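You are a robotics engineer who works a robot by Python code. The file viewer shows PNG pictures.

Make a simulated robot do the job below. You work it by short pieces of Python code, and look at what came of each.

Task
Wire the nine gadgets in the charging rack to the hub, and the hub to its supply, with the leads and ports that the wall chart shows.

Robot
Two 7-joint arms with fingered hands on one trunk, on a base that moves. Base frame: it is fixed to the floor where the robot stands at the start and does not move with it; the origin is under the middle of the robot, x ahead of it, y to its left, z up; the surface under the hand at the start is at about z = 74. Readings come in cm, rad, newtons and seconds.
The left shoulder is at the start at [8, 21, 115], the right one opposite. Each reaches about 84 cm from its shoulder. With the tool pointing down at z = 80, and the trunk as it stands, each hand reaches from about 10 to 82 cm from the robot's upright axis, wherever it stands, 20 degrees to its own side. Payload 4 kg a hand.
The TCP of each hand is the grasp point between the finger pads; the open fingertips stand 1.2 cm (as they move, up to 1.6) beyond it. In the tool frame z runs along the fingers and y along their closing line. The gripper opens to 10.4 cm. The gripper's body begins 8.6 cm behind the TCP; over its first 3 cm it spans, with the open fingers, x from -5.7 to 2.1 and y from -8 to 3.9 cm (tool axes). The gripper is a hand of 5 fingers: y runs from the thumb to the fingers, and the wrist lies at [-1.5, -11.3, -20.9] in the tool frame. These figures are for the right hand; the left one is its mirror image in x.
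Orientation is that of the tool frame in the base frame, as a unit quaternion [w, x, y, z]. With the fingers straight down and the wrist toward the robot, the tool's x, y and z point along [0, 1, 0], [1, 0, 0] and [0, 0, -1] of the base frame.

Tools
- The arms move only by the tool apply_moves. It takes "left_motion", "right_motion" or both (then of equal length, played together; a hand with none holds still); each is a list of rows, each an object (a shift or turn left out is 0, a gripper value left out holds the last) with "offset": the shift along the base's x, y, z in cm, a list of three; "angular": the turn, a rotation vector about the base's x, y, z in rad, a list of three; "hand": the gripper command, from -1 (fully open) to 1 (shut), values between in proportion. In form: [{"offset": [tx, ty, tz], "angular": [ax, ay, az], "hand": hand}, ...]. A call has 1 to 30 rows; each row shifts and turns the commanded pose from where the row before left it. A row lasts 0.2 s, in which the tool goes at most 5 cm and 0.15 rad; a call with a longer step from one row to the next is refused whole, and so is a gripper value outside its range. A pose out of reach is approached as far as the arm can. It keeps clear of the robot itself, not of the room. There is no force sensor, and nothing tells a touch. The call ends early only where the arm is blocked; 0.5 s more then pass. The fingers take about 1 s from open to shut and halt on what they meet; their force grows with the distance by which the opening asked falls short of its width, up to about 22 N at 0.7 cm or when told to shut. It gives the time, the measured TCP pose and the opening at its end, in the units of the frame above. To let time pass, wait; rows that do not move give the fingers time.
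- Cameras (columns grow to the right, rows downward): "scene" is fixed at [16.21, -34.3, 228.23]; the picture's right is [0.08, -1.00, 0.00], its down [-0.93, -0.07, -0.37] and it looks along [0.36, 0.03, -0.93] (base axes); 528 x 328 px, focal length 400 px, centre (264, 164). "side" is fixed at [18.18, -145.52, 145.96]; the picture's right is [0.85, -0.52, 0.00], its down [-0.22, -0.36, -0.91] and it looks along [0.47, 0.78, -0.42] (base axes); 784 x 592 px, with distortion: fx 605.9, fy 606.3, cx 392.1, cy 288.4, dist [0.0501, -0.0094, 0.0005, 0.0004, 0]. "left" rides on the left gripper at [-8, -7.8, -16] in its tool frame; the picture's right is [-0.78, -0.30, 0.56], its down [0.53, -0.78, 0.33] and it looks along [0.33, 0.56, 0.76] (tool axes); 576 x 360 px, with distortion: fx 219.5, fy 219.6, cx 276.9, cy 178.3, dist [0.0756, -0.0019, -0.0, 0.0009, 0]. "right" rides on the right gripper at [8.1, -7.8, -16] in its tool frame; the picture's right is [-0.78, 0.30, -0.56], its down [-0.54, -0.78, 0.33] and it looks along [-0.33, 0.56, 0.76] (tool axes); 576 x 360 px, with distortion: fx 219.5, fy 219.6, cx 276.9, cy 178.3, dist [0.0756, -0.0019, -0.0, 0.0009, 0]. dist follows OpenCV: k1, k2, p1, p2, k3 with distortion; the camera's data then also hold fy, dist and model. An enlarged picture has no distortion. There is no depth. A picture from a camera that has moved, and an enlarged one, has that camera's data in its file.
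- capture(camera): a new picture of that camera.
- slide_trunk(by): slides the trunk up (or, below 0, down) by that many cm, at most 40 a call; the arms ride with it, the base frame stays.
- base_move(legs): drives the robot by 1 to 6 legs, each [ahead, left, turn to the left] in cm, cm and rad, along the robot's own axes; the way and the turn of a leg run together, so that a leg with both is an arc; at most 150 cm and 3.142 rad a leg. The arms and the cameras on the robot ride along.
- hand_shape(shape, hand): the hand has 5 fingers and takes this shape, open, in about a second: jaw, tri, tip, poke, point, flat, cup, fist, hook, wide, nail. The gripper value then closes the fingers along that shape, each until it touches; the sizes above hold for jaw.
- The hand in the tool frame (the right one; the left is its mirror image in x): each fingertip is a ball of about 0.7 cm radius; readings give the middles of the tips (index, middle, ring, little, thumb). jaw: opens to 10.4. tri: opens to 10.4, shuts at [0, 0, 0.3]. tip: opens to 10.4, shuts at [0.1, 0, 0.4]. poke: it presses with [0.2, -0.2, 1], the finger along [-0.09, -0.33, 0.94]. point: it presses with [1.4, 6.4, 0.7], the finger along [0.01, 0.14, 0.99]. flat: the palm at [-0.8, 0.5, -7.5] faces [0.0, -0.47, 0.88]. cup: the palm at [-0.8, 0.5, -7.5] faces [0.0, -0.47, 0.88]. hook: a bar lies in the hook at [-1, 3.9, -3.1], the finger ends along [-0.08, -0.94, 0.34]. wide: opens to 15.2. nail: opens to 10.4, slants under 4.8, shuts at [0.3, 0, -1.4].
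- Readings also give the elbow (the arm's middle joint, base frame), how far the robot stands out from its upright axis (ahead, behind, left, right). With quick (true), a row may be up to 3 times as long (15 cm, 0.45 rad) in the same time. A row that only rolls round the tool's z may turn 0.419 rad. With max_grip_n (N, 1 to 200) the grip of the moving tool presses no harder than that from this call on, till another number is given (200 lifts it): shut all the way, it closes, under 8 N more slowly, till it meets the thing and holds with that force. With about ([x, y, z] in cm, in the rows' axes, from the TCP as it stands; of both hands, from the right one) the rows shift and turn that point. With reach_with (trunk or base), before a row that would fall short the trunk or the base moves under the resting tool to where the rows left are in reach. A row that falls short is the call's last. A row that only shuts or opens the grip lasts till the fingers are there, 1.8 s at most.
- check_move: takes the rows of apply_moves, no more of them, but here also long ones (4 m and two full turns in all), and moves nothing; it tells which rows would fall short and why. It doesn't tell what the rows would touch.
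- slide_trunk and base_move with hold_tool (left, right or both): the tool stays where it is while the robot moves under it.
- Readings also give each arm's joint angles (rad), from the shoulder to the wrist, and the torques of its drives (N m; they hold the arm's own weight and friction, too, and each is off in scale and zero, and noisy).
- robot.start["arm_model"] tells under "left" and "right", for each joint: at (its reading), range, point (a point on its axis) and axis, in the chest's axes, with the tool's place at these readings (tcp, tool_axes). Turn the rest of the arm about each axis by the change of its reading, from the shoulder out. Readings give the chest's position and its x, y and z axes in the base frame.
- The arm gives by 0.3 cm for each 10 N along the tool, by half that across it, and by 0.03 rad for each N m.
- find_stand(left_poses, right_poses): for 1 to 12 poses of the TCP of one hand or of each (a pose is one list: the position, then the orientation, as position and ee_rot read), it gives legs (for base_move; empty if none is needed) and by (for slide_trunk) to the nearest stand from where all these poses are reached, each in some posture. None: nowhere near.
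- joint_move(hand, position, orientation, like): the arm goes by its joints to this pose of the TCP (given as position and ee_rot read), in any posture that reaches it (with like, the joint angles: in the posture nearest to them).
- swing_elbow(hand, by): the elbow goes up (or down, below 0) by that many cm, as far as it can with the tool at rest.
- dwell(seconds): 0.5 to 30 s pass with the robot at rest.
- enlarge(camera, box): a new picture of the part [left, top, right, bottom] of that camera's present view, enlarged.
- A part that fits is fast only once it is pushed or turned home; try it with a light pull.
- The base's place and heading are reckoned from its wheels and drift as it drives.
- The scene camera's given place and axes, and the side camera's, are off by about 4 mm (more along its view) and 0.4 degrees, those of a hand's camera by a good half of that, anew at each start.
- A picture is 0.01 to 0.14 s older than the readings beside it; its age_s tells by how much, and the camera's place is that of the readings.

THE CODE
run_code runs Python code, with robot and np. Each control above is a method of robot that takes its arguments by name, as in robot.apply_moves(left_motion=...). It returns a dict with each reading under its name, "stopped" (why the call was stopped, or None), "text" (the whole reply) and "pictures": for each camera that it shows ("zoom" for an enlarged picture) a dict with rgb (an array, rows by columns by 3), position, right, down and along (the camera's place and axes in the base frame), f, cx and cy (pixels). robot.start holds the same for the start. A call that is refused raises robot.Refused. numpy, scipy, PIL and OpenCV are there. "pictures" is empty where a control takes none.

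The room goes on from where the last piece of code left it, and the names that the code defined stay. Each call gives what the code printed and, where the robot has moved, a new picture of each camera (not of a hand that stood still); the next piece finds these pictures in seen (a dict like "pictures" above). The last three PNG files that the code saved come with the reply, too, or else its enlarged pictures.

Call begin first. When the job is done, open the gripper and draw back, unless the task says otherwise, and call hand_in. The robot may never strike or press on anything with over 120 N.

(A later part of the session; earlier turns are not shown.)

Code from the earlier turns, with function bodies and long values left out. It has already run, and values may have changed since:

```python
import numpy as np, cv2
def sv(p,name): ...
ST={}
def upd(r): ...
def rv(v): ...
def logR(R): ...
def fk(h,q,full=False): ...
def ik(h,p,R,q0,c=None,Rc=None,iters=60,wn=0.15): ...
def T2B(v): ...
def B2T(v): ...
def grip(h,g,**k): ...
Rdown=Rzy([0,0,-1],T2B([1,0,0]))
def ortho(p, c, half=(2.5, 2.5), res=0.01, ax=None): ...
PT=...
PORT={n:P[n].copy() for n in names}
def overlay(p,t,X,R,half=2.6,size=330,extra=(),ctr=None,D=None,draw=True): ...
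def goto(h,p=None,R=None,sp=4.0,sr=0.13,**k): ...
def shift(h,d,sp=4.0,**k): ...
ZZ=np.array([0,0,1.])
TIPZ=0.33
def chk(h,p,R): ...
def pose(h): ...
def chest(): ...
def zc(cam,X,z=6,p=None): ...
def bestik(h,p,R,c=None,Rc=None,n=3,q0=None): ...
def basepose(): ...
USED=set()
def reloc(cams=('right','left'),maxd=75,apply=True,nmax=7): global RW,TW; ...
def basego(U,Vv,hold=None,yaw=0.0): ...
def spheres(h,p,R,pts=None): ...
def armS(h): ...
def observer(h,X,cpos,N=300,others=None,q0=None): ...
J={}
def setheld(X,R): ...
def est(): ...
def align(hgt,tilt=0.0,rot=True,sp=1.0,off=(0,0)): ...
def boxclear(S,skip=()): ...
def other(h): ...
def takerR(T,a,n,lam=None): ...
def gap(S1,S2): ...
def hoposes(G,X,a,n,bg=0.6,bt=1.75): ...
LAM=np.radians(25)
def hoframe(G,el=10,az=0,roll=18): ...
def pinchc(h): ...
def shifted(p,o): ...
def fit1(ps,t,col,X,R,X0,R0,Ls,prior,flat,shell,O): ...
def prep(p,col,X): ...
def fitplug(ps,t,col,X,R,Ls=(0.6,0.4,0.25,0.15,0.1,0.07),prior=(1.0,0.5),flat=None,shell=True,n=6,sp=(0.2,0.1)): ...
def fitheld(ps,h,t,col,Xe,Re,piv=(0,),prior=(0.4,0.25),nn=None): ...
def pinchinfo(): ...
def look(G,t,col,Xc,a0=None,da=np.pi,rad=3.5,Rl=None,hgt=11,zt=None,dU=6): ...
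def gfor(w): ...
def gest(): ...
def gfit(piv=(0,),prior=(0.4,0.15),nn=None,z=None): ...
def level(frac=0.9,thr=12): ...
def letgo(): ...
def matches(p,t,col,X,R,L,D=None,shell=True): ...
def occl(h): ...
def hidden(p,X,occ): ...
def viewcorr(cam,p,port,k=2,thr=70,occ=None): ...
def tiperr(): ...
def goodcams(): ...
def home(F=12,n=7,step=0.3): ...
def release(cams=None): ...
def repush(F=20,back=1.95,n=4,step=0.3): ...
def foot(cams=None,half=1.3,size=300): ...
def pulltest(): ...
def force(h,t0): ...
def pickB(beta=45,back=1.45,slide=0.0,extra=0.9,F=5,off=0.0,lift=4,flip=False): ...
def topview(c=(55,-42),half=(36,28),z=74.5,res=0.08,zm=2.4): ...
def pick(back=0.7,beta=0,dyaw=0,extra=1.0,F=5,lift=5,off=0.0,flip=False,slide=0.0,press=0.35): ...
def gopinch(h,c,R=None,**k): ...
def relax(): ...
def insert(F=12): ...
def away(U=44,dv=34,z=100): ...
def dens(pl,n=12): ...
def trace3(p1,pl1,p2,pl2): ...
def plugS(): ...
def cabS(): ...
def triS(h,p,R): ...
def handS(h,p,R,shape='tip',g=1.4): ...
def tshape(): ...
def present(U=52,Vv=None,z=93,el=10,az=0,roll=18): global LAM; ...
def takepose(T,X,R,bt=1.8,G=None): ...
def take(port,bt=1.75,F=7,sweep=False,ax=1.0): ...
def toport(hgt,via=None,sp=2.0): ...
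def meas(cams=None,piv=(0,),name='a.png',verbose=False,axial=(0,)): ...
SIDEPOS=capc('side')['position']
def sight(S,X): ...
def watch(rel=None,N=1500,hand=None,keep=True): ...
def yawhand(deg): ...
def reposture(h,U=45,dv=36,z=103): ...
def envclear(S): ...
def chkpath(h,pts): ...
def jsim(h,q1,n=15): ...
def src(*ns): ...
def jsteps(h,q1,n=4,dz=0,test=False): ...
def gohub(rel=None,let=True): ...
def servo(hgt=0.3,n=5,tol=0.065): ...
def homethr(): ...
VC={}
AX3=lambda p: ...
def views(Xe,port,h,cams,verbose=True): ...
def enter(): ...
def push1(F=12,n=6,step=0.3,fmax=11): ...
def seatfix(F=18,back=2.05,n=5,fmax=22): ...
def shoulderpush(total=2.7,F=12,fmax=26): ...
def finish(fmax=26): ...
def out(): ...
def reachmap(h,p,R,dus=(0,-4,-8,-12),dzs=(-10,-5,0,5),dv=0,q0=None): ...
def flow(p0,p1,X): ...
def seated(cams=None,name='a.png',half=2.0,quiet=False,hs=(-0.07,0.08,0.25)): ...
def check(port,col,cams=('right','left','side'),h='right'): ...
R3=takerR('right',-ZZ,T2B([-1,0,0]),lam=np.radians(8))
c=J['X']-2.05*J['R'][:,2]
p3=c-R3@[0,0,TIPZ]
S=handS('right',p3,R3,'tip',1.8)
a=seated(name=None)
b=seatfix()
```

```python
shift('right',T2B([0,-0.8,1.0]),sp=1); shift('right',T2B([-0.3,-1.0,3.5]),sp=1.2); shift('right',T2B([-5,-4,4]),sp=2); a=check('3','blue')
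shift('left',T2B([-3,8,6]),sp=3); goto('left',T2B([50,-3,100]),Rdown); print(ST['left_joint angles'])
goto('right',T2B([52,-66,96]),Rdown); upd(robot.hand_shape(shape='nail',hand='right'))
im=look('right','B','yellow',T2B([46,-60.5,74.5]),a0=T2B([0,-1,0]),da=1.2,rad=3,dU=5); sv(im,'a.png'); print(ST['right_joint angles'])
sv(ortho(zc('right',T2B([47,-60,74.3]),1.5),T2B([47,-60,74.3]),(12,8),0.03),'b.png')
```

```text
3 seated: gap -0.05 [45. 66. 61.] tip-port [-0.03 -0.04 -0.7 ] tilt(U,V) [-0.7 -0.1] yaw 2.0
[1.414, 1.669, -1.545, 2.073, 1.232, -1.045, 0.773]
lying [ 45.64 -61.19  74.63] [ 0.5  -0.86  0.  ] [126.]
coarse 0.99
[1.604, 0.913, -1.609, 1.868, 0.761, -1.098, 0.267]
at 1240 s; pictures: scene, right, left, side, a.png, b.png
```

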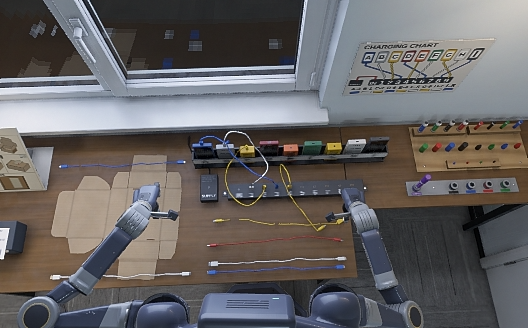

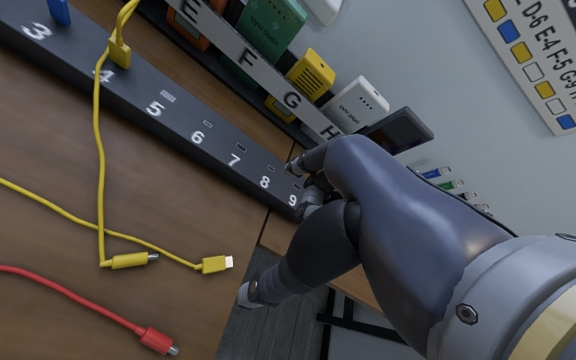

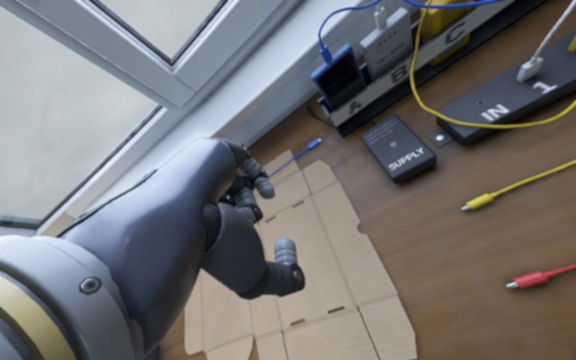

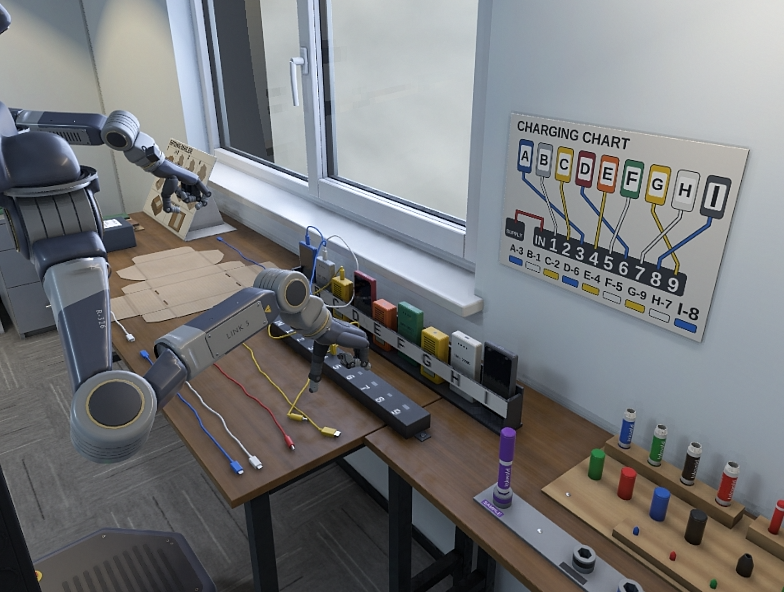

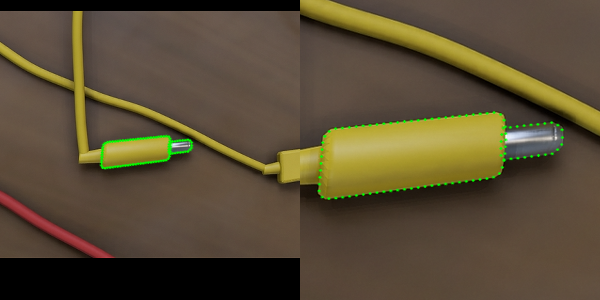

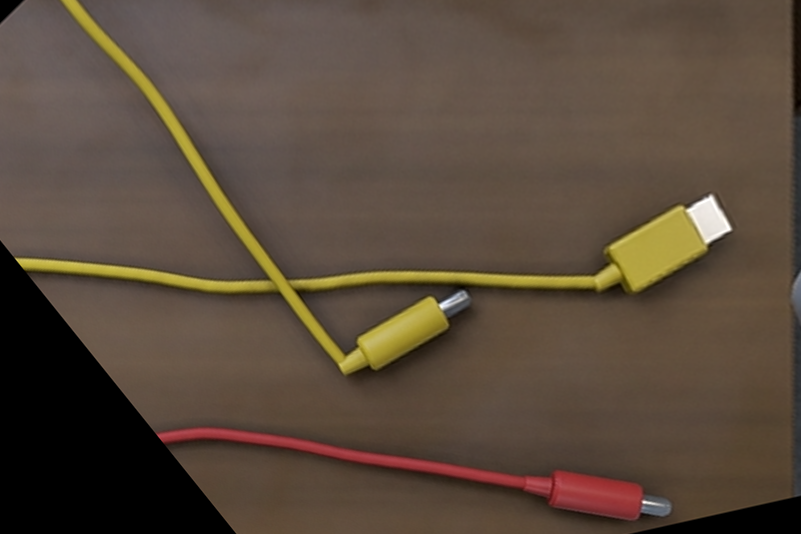

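```python
a=pick(back=0.65,extra=0.7,slide=-1.3); print(ST['right_joint angles'])
if a is not None: sv(a,'a.png')
```

```text
clear {'hub': 7.66, 'rack': 21.48, 'G': 22.87, 'F': 23.78}
corr [ 0.12 -0.13  0.  ] [79.]
opening 0.88 [0.34, 1.21, -1.43] [0.32, -0.9, -1.6]
[1.684, 1.059, -2.018, 1.843, 1.091, -0.698, -0.239]
at 1255 s; pictures: scene, right, side, a.png
```

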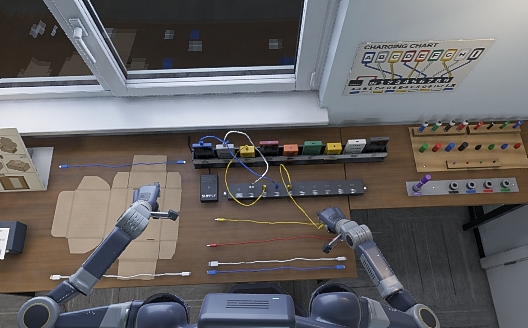

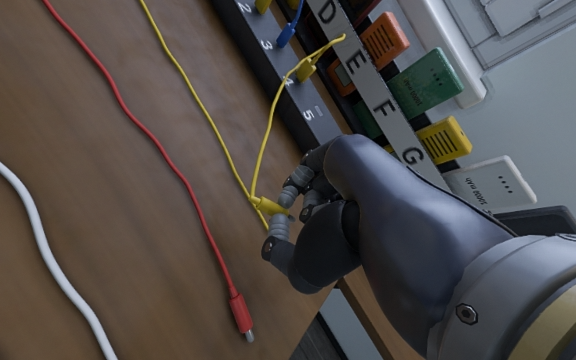

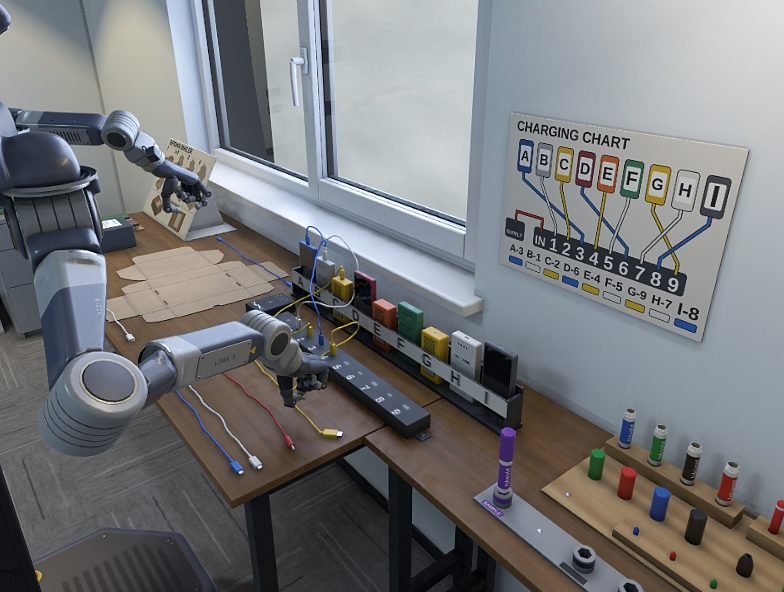

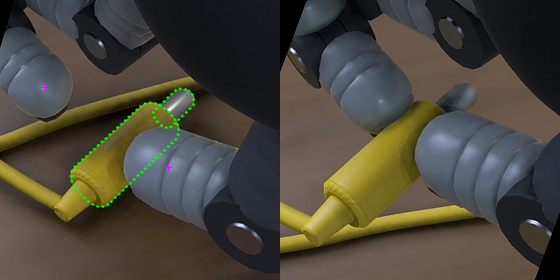

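```python
def gadreach(h,port,lam,shape,stands,yaws=(0,15,30,45),hg=2.0):
    c,Rc=chest(); u,v,a=basepose(); m=1 if h=='right' else -1
    for yw in yaws:
        R=rv([0,0,-m*np.radians(yw)])@takerR(h,-ZZ,T2B([-1,0,0]),lam=np.radians(lam)); p=PORT[port]+[0,0,hg]-R@[0,0,0.35]
        S=handS(h,p-[0,0,0.7],R,shape,1.9)
        print('yaw',yw,boxclear(S,skip=(port,)),'plugs',round(gap(S,plugS()),1),[round(min(bestik(h,p+[0,0,dz],R,c+T2B([U-u,Vv-v,0]),Rc,n=2)[0] for dz in(0,7)),2) for U,Vv in stands])
gadreach('left','E',16,'tri',[(5.5,-37),(1,-45),(1,-52),(1,-60),(1,-68)],yaws=(-15,0,15,30,45))
```

```text
yaw -15 {'D': 0.04, 'rackback': 1.37, 'F': 3.25, 'sill': 3.74} plugs 10.1 [0.27, -5.6, 0.26, 0.35, 0.29]
yaw 0 {'D': -0.3, 'rackback': 1.37, 'F': 3.69, 'sill': 4.01} plugs 9.9 [0.39, 0.25, 0.48, 0.58, 0.57]
yaw 15 {'D': -0.24, 'rackback': 1.37, 'rack': 4.07, 'F': 4.19} plugs 9.5 [0.36, 0.3, 0.55, 0.68, 0.71]
yaw 30 {'D': -0.25, 'rackback': 1.39, 'F': 3.75, 'rack': 4.07} plugs 9.8 [0.14, 0.16, 0.51, 0.69, 0.76]
yaw 45 {'D': 0.01, 'rackback': 1.49, 'F': 3.25, 'rack': 4.07} plugs 10.7 [-19.13, -6.81, 0.34, 0.6, 0.7]
at 1255 s; pictures: none, as the robot has not moved
```

```python
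for lam in(8,2): print(lam); gadreach('left','E',lam,'tri',[(5.5,-37),(1,-52),(1,-60),(1,-68)],yaws=(-15,0,15,30))
print('right'); gadreach('right','G',8,'tri',[(5.5,-37),(1,-45),(1,-52),(1,-60)],yaws=(0,15,30))
```

```text
8
yaw -15 {'D': 0.78, 'rackback': 1.48, 'F': 3.19, 'sill': 3.9} plugs 11.1 [0.21, 0.32, 0.44, 0.44]
yaw 0 {'D': 0.41, 'rackback': 1.48, 'F': 3.67, 'sill': 4.08} plugs 10.9 [0.21, 0.43, 0.57, 0.6]
yaw 15 {'D': 0.4, 'rackback': 1.48, 'F': 4.16, 'rack': 4.18} plugs 10.6 [-2.65, 0.41, 0.6, 0.67]
yaw 30 {'D': 0.32, 'rackback': 1.5, 'F': 3.71, 'rack': 4.18} plugs 10.8 [-8.0, 0.27, 0.54, 0.65]
2
yaw -15 {'D': 1.34, 'rackback': 1.57, 'F': 3.03, 'sill': 4.02} plugs 11.7 [0.13, 0.34, 0.49, 0.52]
yaw 0 {'D': 0.98, 'rackback': 1.57, 'F': 3.66, 'sill': 4.13} plugs 11.5 [-4.44, 0.36, 0.55, 0.61]
yaw 15 {'D': 0.92, 'rackback': 1.57, 'F': 4.16, 'rack': 4.27} plugs 11.2 [-5.83, 0.26, 0.52, 0.62]
yaw 30 {'D': 0.77, 'rackback': 1.59, 'F': 3.57, 'rack': 4.27} plugs 11.3 [-17.95, -7.9, 0.38, 0.54]
right
yaw 0 {'rackback': 1.45, 'H': 2.05, 'F': 3.63, 'rack': 4.15} plugs 21.0 [0.82, 0.64, 0.65, 0.58]
yaw 15 {'rackback': 1.45, 'H': 1.89, 'F': 4.13, 'rack': 4.15} plugs 20.6 [0.77, 0.71, 0.7, 0.59]
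yaw 30 {'rackback': 1.47, 'H': 1.75, 'F': 3.67, 'rack': 4.15} plugs 20.3 [0.67, 0.71, 0.66, 0.5]
at 1255 s; pictures: none, as the robot has not moved
```

```python
def present(U=None,Vv=None,z=93,el=10,az=0,roll=18,lam=None):
    global LAM
    LAM=np.radians(lam if lam is not None else 16 if J['t']=='B' else 25)
    G=J['G']; T=other(G); m=1 if G=='left' else -1
    if Vv is None: Vv=basepose()[1]
    if U is None: U=basepose()[0]+48.5
    a,n=hoframe(G,el,az,roll); XH=T2B([U,Vv,z]); J['ho']=(XH,a,n); pG,RG,pT,RTk=hoposes(G,XH,a,n)
    sb_=pT-12*RTk[:,2]+T2B([0,-4*m,4]); c=chk(T,sb_,RTk)
    if not c.startswith('every'): print('T',c); return None
    goto(T,sb_,RTk)
    if ST[T+'_shape']!=tshape(): upd(robot.hand_shape(shape=tshape(),hand=T))
    grip(T,0.5 if J['t']=='B' else 0.55)
    q=ST[T+'_joint angles']
    if q[1]<0.35 and q[0]<1.45: upd(robot.swing_elbow(hand=T,by=2.5))
    p0,R0=pose(G); goto(G,np.r_[(p0*0.7+pG*0.3)[:2],max(pG[2]-3,p0[2])],rv(logR(RG@R0.T)*0.3)@R0,sp=2,sr=0.1); goto(G,pG,RG,sp=2,sr=0.1); print('open',ST[G+'_opening'],'T',ST[T+'_joint angles'])
    return gfit(piv=(-40,-25,-10,10,25,40),nn=2)
p0,R0=pose('right'); goto('right',T2B([48,-63,87]),Rdown,sp=1.5,sr=0.08); reposture('left',U=50,dv=30,z=102)
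basego(1,-62,hold='right'); reloc(); print(ST['right_joint angles'],ST['right_opening'])
b=present(lam=5)
if b is not None: sv(b,'a.png')
```

```text
[1.246, 1.166, -1.096, 2.053, 1.014, -1.613, 0.518] [ 20.32  14.65 106.01]
base [  0.43 -62.12   0.01] None
reloc [-0.23  0.34] -0.01 [('r5', 0.08), ('r6', 0.08), ('rF', 0.04), ('rG', 0.06), ('l5', 0.01), ('l6', 0.02), ('l7', 0.03), ('l8', 0.02), ('lD', 0.07), ('lE', 0.05)]
[0.38, 0.887, -1.433, 1.789, 0.297, -1.595, 1.201] 0.87
open 0.81 T [1.054, 0.73, -0.874, 1.703, 1.396, -1.695, 1.77]
gfit [69. 33.] [ 49.25 -61.79  93.31] axis [ 0.02 -1.   -0.01] pinch at [-0.36  0.12 -0.53] off [-0.01 -0.3 ]
at 1275 s; pictures: scene, right, left, side, a.png
```

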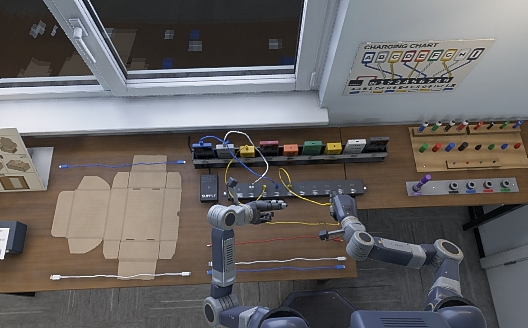

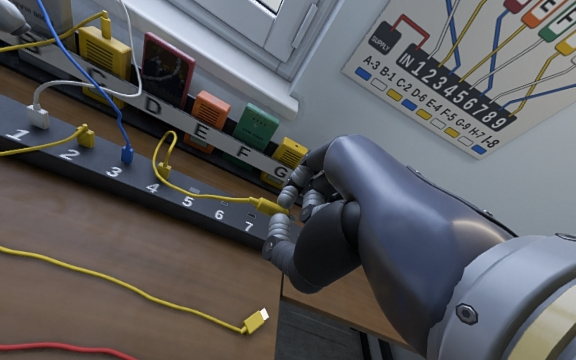

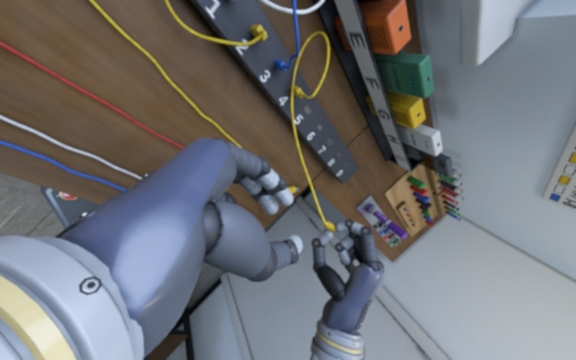

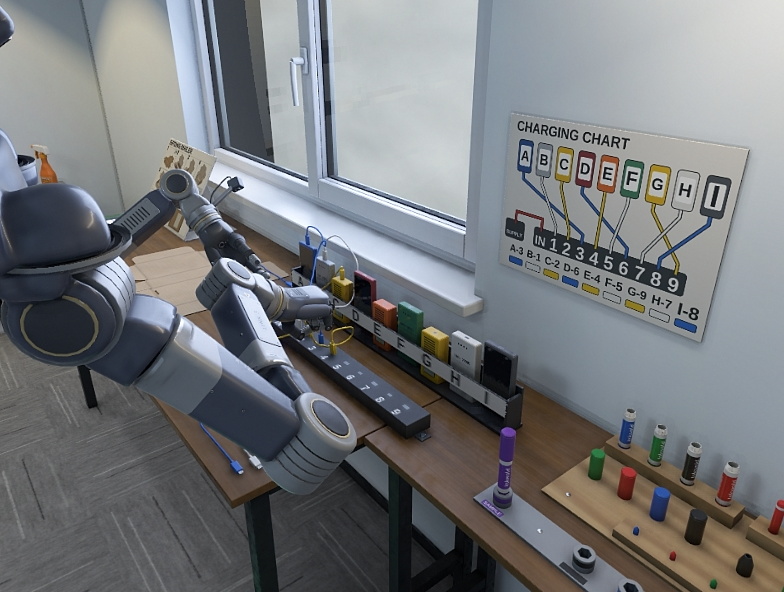

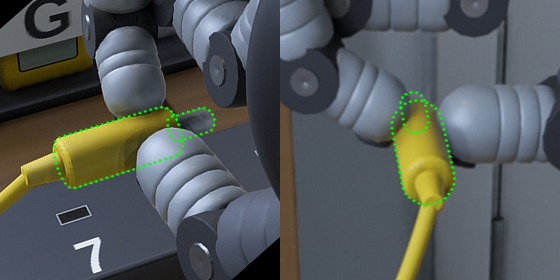

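```python
im=take('E',bt=1.85,sweep=True,ax=1.2)
if im is not None: sv(im,'a.png')
print(ST['left_joint angles'])
```

```text
gap 0.26 0.82 every row is in reach
gfit [59. 28.] [ 49.26 -61.92  93.07] axis [ 0.01 -1.   -0.02] pinch at [-0.35  0.36 -0.63] off [-0.06 -0.14]
T 0.0 [[-0.78, -0.1, 0.24], [0.75, 0.93, 0.47]] [-0.14, -0.97, 0.34]
[0.806, 0.497, -1.042, 1.681, 1.208, -1.295, 1.84]
at 1284 s; pictures: scene, left, side, a.png
```

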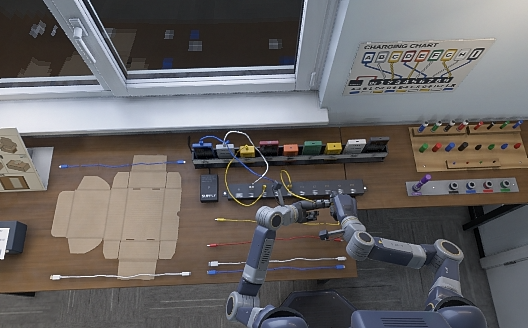

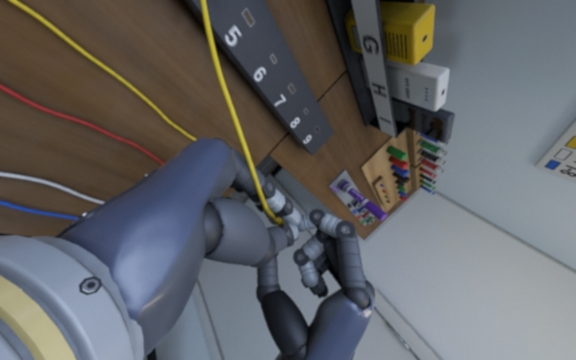

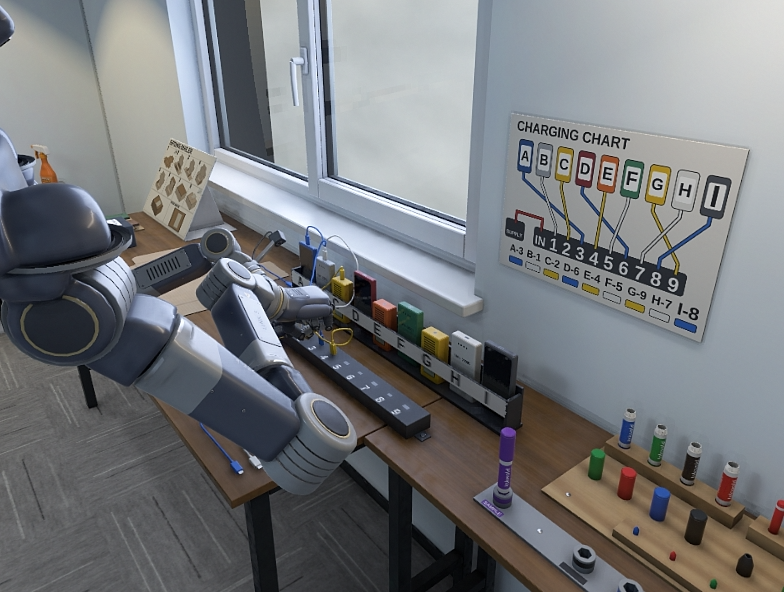

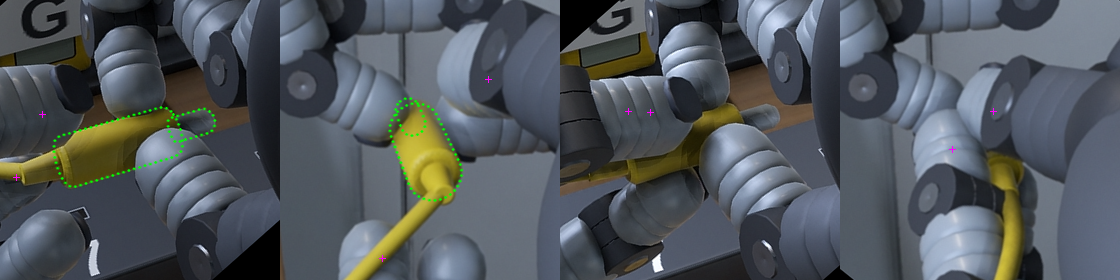

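```python
def center3(n=3):
    h=J['h']
    for i in range(n):
        f=np.array(ST[h+'_fingertips']); d=f[1,1]-f[0,1]
        if abs(d)<0.33: return True
        X,R=est(); grip(h,0.55); R1=pose(h)[1]; s=np.sign(f[1,0]-f[0,0])*np.clip(d*0.42,-0.5,0.5); shift(h,R1[:,0]*s,sp=0.3)
        grip(h,1.0,max_grip_n=7); upd(robot.dwell(seconds=0.5)); setheld(X,R); print('  shift',round(s,2),ST[h+'_fingertips'][:2],ST[h+'_fingertips'][4])
    return False
print(center3()); X,R=est()
sv(np.hstack([overlay(zc(c,X,4),J['t'],X,R,half=3,size=330,draw=False) for c in('right','left')]),'a.png')
```

```text
shift 0.43 [[-0.9, 1.06, 0.46], [0.84, 0.41, 0.36]] [-0.06, -0.94, 0.34]
  shift -0.27 [[-0.94, 0.92, 0.48], [0.89, 0.33, 0.37]] [0.02, -0.92, 0.28]
  shift -0.25 [[-0.87, 0.6, 0.35], [0.79, 0.96, 0.39]] [-0.07, -1.0, 0.29]
False
at 1295 s; pictures: scene, side, a.png
```

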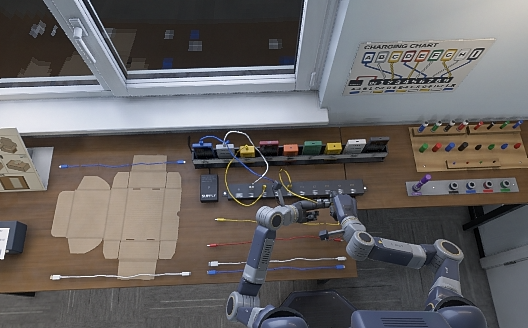

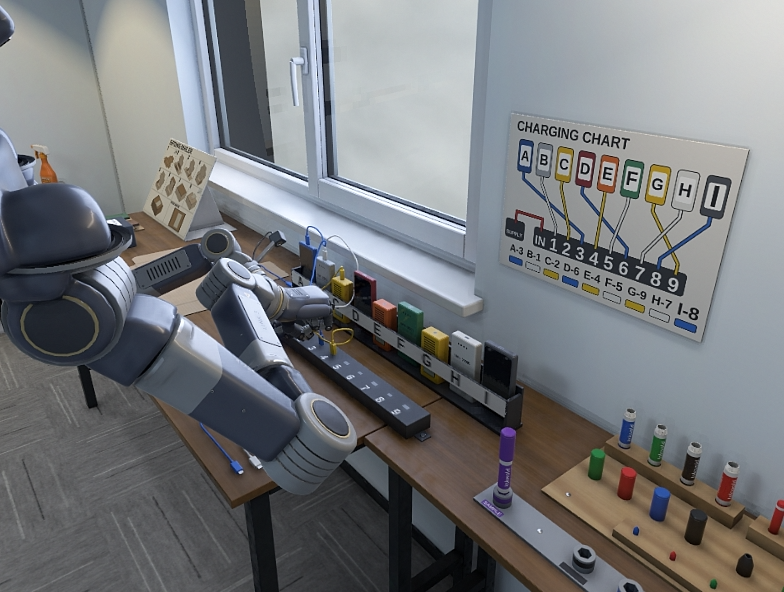

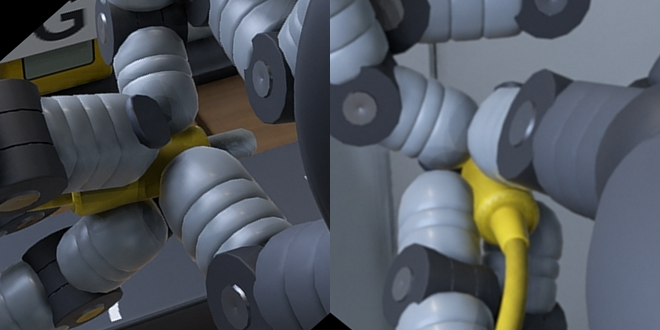

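```python
letgo(); print(ST['left_fingertips'][:2],ST['left_fingertips'][4]); shift('right',T2B([-3,-6,4]),sp=3)
J['yaw']=12; J['out']=[0,0,2]; VC.clear()
p0,R0=pose('left'); Ri=rv([0,0,np.radians(12)])@takerR('left',-ZZ,T2B([-1,0,0]))
pm=T2B([52,-55,98]); Rm=rv(logR(Ri@R0.T)*0.5)@R0
c=chkpath('left',[(pm,Rm),(T2B([58,-50,99]),Ri)]); print(c)
if c.startswith('every'):
    goto('left',pm,Rm,sp=2,sr=0.1); goto('left',T2B([58,-50,99]),Ri,sp=2,sr=0.1); print(ST['left_joint angles'])
    if toport(8,via=[-6,0,0]) and toport(5):
        print(ST['left_joint angles']); watch(rel=[-26,-20,12]); a=meas(piv=(-12,0,12),verbose=True); pinchinfo()
```

```text
T open 0.09
[[-0.94, 0.41, 0.36], [0.96, 0.88, 0.39]] [-0.05, -0.94, 0.35]
every row is in reach
[0.545, 1.354, -1.325, 1.625, 0.785, -1.504, 1.192]
[0.176, 1.381, -1.272, 0.723, 0.824, -1.091, 0.815]
sight [ 0.5  0.2 -0. ]
watch cam at [-25.93 -21.89  14.56] [ 19.91 -93.87  93.38]
  left [('E', [-0.06, 0.06, 0.01], 120), ('F', [-0.05, 0.07, -0.01], 155), ('G', [0.01, 0.11, -0.03], 139)]
  right [('E', [0.01, 0.01, 0.04], 98), ('F', [0.02, 0.01, 0.05], 108)]
[16. 77. 54.  0.] [] lean 4.3 tip-port [-0.31 -0.06  5.16] tilt(U,V) [-6.2  0.6] yaw 
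tips tool [-0.84, 0.43, 0.46] [-0.05, -0.94, 0.35] in plug [ 0.95 -0.07 -1.73] [ 0.02  1.21 -1.62]
at 1314 s; pictures: scene, right, left, side, a.png
```

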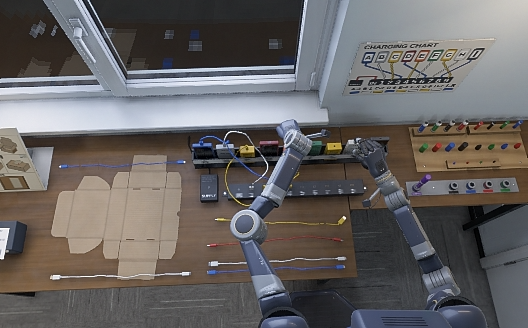

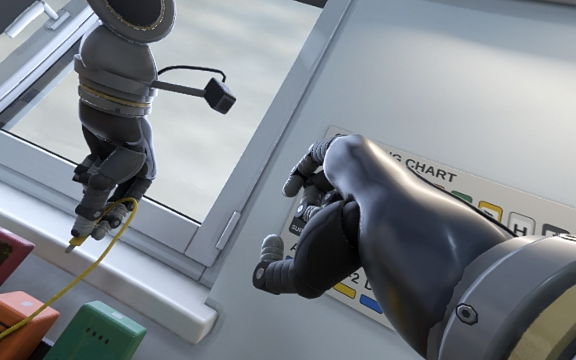

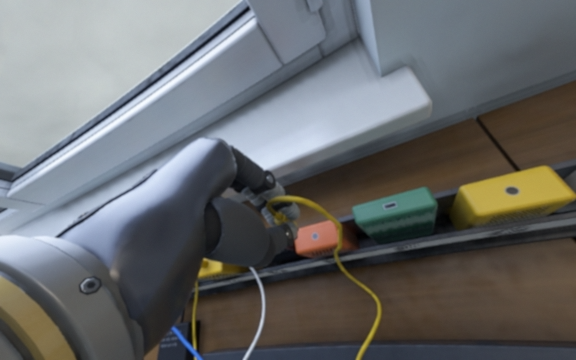

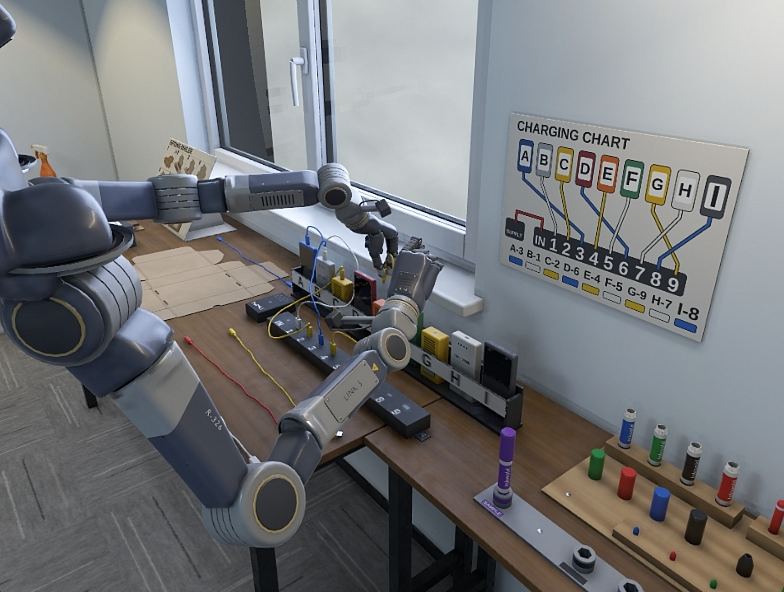

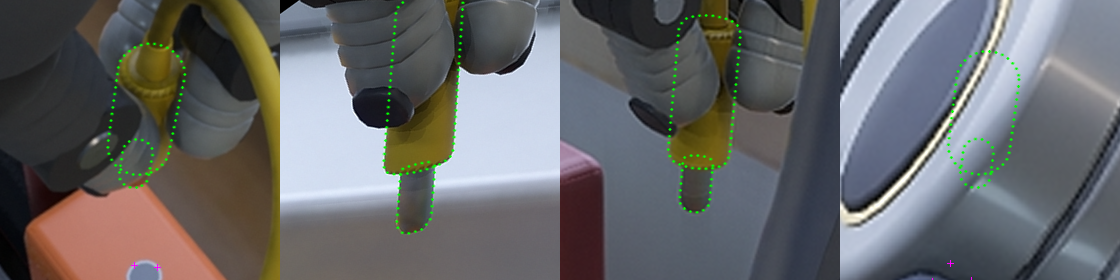

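```python
def watchopts(G,rels,N=1200):
    X=PORT[J['port']]+[0,0,1]; c_,Rc=chest(); out=[]
    for rel in rels:
        ob=observer(G,X,PORT[J['port']]+T2B(rel),N=N,q0=ST[G+'_joint angles'])
        sc=[sight(spheres(G,o[1],o[2],(Rc@fk(G,o[3],True)[2].T).T+c_),X) for o in ob]
        if ob: k=int(np.argmax(np.minimum(sc,4)+np.array([o[0] for o in ob])*3)); out.append(ob[k]); print(rel,len(ob),'sight',round(sc[k],1),'tcp',B2T(ob[k][1]),ob[k][3].round(2),'clear',round(ob[k][4],1))
        else: out.append(None); print(rel,'none')
    return out
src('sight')
OB=watchopts('right',[[-30,-8,9],[-28,-3,9],[-33,-14,10],[-14,-34,14],[-24,-14,6]])
```

```text
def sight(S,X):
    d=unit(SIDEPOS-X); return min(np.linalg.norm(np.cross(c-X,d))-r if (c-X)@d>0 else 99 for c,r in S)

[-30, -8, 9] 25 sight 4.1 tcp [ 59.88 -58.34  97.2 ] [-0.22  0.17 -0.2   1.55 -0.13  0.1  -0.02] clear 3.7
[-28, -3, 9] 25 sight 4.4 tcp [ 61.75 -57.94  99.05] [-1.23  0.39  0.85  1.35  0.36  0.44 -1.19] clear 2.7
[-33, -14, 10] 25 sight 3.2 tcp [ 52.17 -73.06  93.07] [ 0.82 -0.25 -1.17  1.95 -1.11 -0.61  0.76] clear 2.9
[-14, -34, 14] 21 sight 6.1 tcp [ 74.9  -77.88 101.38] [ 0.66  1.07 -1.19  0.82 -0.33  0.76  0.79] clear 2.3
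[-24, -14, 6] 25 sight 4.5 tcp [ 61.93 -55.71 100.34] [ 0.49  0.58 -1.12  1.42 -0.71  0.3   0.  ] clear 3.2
at 1314 s; pictures: none, as the robot has not moved
```

```python
p0,R0=pose('right'); c_,Rc=chest(); X=PORT['E']+[0,0,1]
for d in([-4,-6,-3],[-2,-9,-3],[-6,-10,-4],[0,-10,0],[-8,-4,-5]):
    p=p0+T2B(d); q,e,m,pts=ik('right',p,R0,ST['right_joint angles']); S=spheres('right',p,R0,pts); print(d,B2T(p),round(sight(S,X),1),round(envclear(S),1),round(m,2))
print(B2T(SIDEPOS)); sv(zc('side',X,6),'a.png')
```

```text
[-4, -6, -3] [ 63.56 -75.14  99.63] 1.6 1.9 0.85
[-2, -9, -3] [ 65.56 -78.14  99.63] 4.8 1.2 0.88
[-6, -10, -4] [ 61.56 -79.14  98.63] 4.2 2.7 0.66
[0, -10, 0] [ 67.56 -79.14 102.63] 3.2 3.9 0.92
[-8, -4, -5] [ 59.56 -73.14  97.63] -0.6 4.1 0.66
[   0.29 -146.57  145.92]
at 1314 s; pictures: a.png
```

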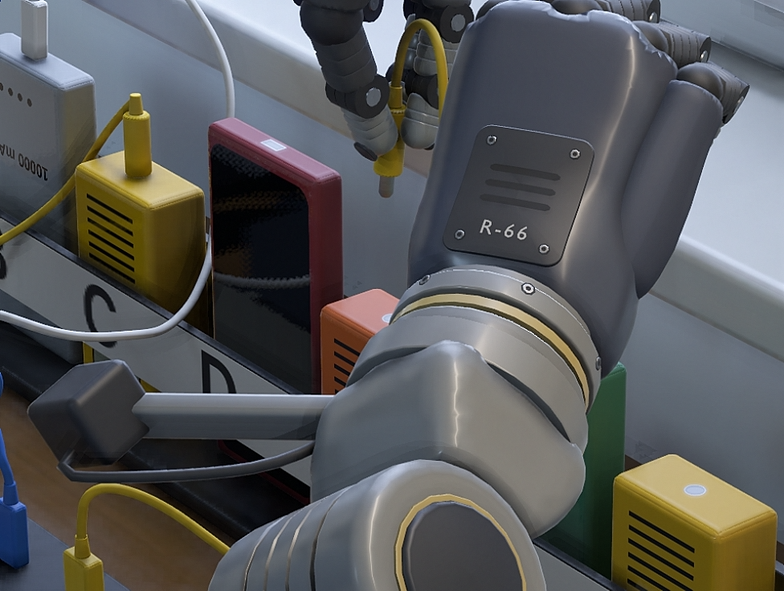

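```python
o=OB[0]; mid=(p0+o[1])/2+T2B([-4,-2,2]); Rm=rv(logR(o[2]@R0.T)/2)@R0
SL=armS('left'); cl=[round(min(np.linalg.norm(a-b)-r1-r2 for a,r1 in spheres('right',p,R) for b,r2 in SL),1) for p,R in((mid,Rm),(o[1],o[2]))]
c=chkpath('right',[(mid,Rm),(o[1],o[2])]); print(c,cl,np.degrees(np.linalg.norm(logR(o[2]@R0.T))))
if c.startswith('every') and min(cl)>2:
    goto('right',mid,Rm,sp=3); goto('right',o[1],o[2],sp=3); print(ST['right_joint angles']); VC.clear(); J['cams']=('left','right','side')
    align(2.0); a=meas(verbose=True); print(boxclear(handS('left',*pose('left'),'tri',0.9)),ST['left_joint angles'])
```

```text
every row is in reach [np.float64(9.1), np.float64(8.6)] 15.824495094348002
[-0.239, 0.162, -0.188, 1.562, -0.119, 0.089, -0.038]
  left [('E', [-0.22, 0.04, -0.07], 120), ('F', [-0.19, 0.05, -0.08], 164), ('G', [-0.14, 0.08, -0.08], 171)]
  right [('E', [0.04, 0.07, 0.21], 113), ('F', [0.04, 0.09, 0.21], 123), ('D', [0.02, 0.03, 0.23], 99)]
[18. 55. 47.] [] lean 8.5 tip-port [-0.    0.06  2.01] tilt(U,V) [-0.2  0.3] yaw 
{'D': 3.29, 'E': 3.82, 'F': 4.28, 'rackback': 4.94} [0.251, 1.299, -1.354, 0.848, 0.703, -0.967, 0.97]
at 1317 s; pictures: scene, right, left, side, a.png
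```

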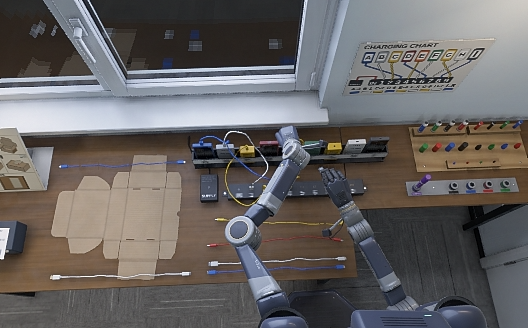

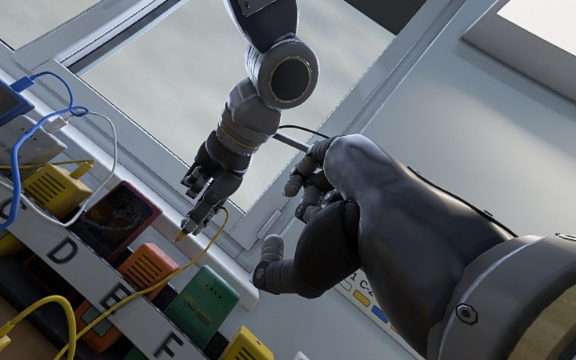

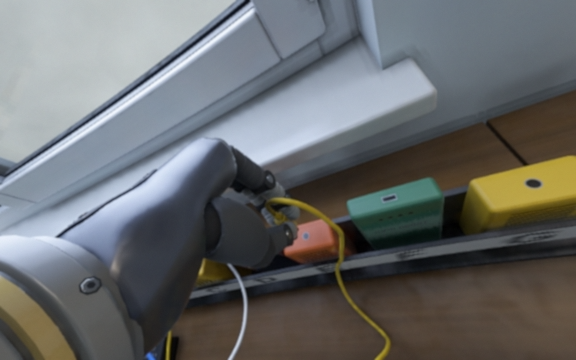

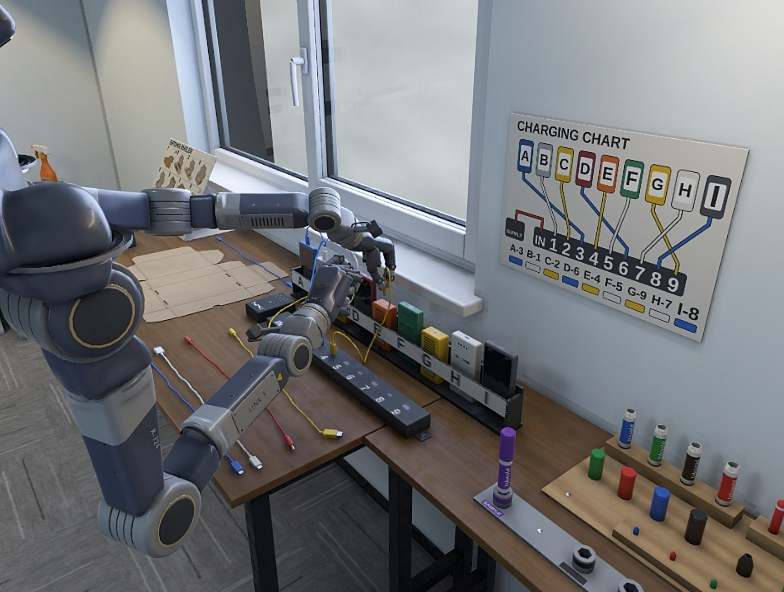

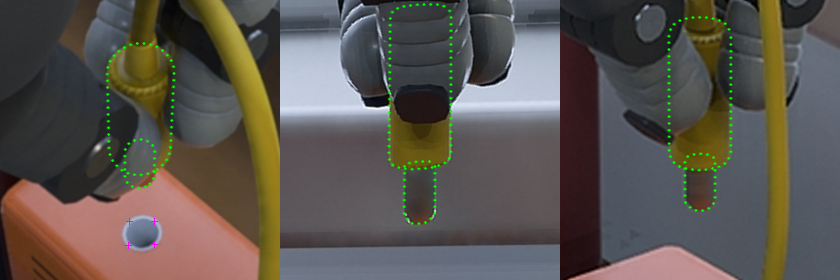

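```python
ok=insert(F=10); print(boxclear(handS('left',*pose('left'),'tri',1.8)))
```

```text
[12. 65. 48.] [] lean 8.7 tip-port [ 0.   -0.13  0.29] tilt(U,V) [-1.9  0.2] yaw 
[14. 66. 48.] [] lean 8.7 tip-port [-0.02 -0.08  0.3 ] tilt(U,V) [-1.5  0.1] yaw 
[14. 65. 49.] [] lean 8.7 tip-port [-0.06  0.08  0.32] tilt(U,V) [-1.2 -0.2] yaw 
[14. 64. 46.] [] lean 8.7 tip-port [-0.12  0.11  0.31] tilt(U,V) [-1.6 -0.1] yaw 
[15. 64. 45.] [] lean 8.7 tip-port [0.1  0.03 0.38] tilt(U,V) [-0.2  0.2] yaw 
insert False
{'E': 2.31, 'D': 2.35, 'rackback': 3.52, 'F': 4.08}
at 1320 s; pictures: scene, left, side, a.png
```

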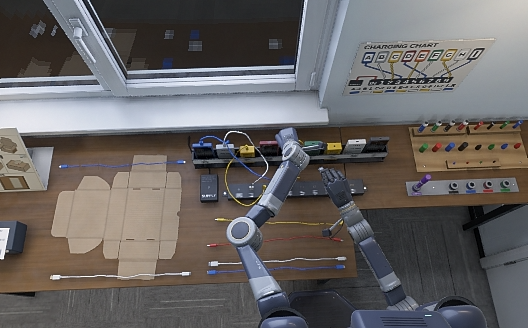

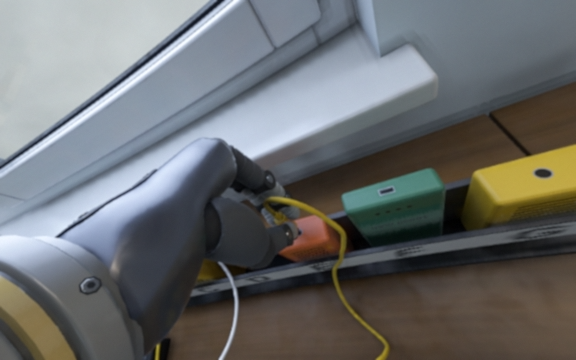

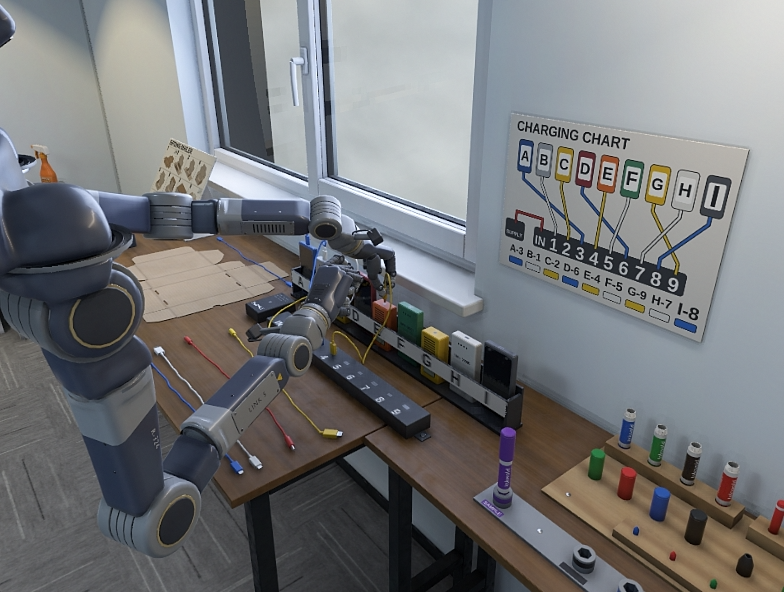

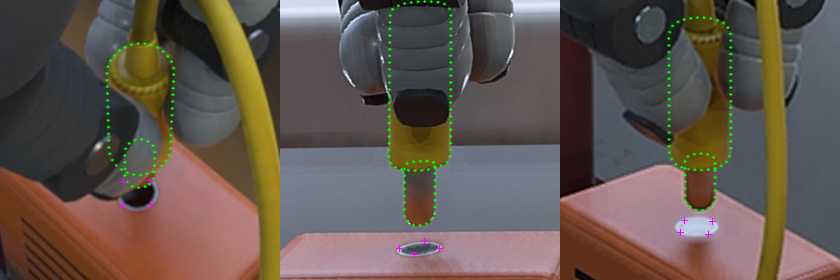

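```python
def insert(F=12,tol=None):
    J['cams']=goodcams(); ok=servo(tol=tol or (0.11 if J['t']=='B' else 0.075)); ims=[J['im']]; J['t0']=np.array(ST[J['h']+'_joint torques'])
    if ok:
        ok=enter(); ims.append(J['im'])
        if ok:
            ok=push1(F=F); ims.append(J['im'])
            if ok: b=finish(); ims.append(cv2.resize(b,ims[0].shape[1::-1]))
    print('insert',ok); sv(np.vstack(ims[:1]+ims[1:][-2:]),'a.png'); return ok
ok=insert(F=10); print(boxclear(handS('left',*pose('left'),'tri',1.8)))
```

```text
[15. 60. 42.] [] lean 8.7 tip-port [-0.07 -0.08  0.05] tilt(U,V) [-3.2 -2.1] yaw 
[14. 64. 48.] [] lean 8.7 tip-port [0.13 0.03 0.15] tilt(U,V) [-1.1 -0.1] yaw 
[ 6. 50. 29.] [] lean 8.7 tip-port [ 0.02  0.02 -0.14] tilt(U,V) [-3.3  0.8] yaw 
[ 5. 36. 20.] [] lean 8.8 tip-port [ 0.02  0.01 -0.32] tilt(U,V) [-0.3 -0.2] yaw 
   gap 0.6 f [-1.6  0.1 -4.1] pinch [-0.08  0.3  -1.72]
[ 5. 30. 18.] [] lean 8.8 tip-port [-0.03 -0.   -0.4 ] tilt(U,V) [-1.5 -0.6] yaw 
   gap 0.52 f [-0.4 -0.9 -5.9] pinch [-0.1   0.2  -1.63]
[ 0. 28. 14.] [] lean 8.8 tip-port [-0.07  0.03 -0.5 ] tilt(U,V) [-8.  -0.8] yaw 
   gap 0.42 f [-0.8 -1.2 -6.5] pinch [-0.27  0.27 -1.54]
[ 0. 22. 11.] [] lean 8.8 tip-port [-0.11 -0.   -0.58] tilt(U,V) [-9.7 -3.3] yaw 
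   gap 0.34 f [ -0.5  -2.7 -10.1] pinch [-0.36  0.46 -1.45]
[0. 6. 0.] [] lean 8.7 tip-port [-0.09 -0.06 -0.99] tilt(U,V) [-9.2 -5. ] yaw 
   gap -0.07 f [-0.8 -3.5 -8.6] pinch [-0.35  0.49 -1.23]
insert False
{'E': 0.58, 'D': 0.73, 'rackback': 1.62, 'F': 3.93}
at 1328 s; pictures: scene, left, side, a.png
```

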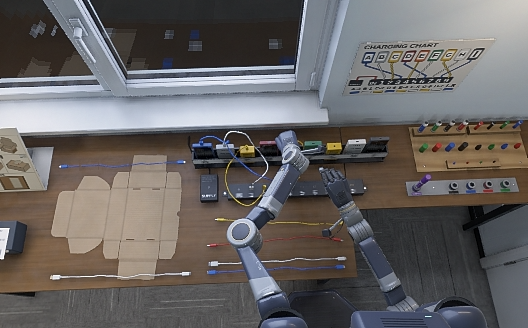

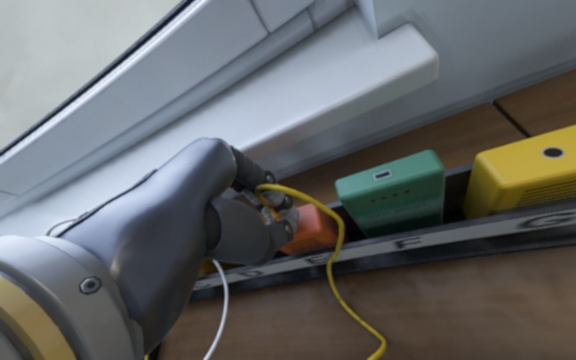

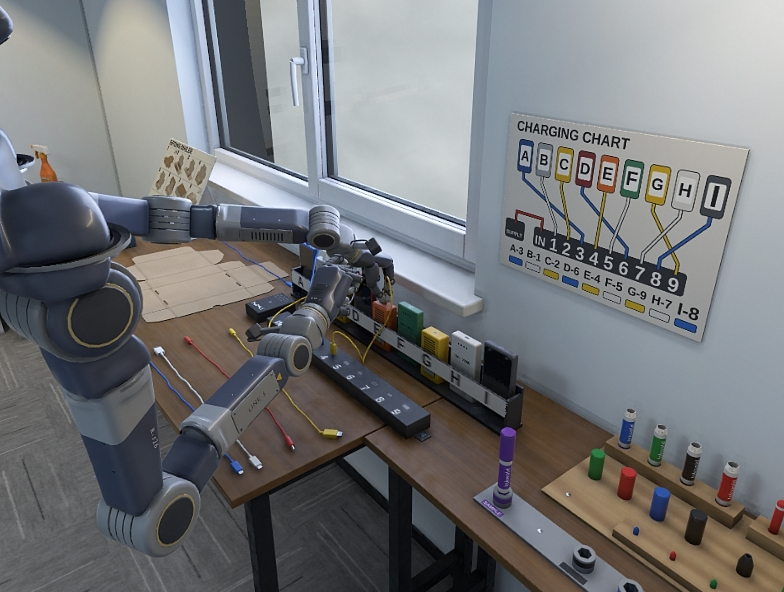

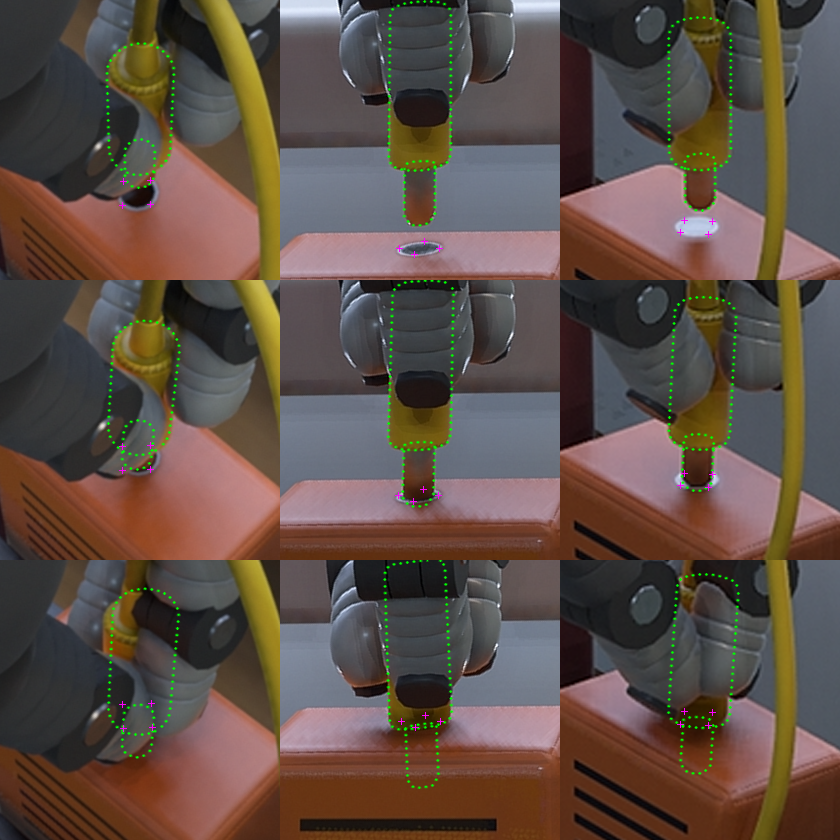

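```python
h='left'; print(ST['left_fingertips'][:2],ST['left_fingertips'][4]); shift(h,[0,0,0.25]); grip(h,0.55); shift(h,[0,0,1.8],sp=0.8)
a=seated(name=None); b=foot(('right','side'),half=1.3,size=420); sv(np.vstack([a,b]),'a.png')
```

```text
[[-0.86, 0.14, 0.29], [0.89, 0.88, 0.53]] [-0.27, -0.53, 0.25]
seated: gap -0.02 [18. 22. 44.] tip-port [-0.02  0.01 -0.94] tilt(U,V) [-2.3 -0. ] yaw
at 1330 s; pictures: scene, left, side, a.png
```

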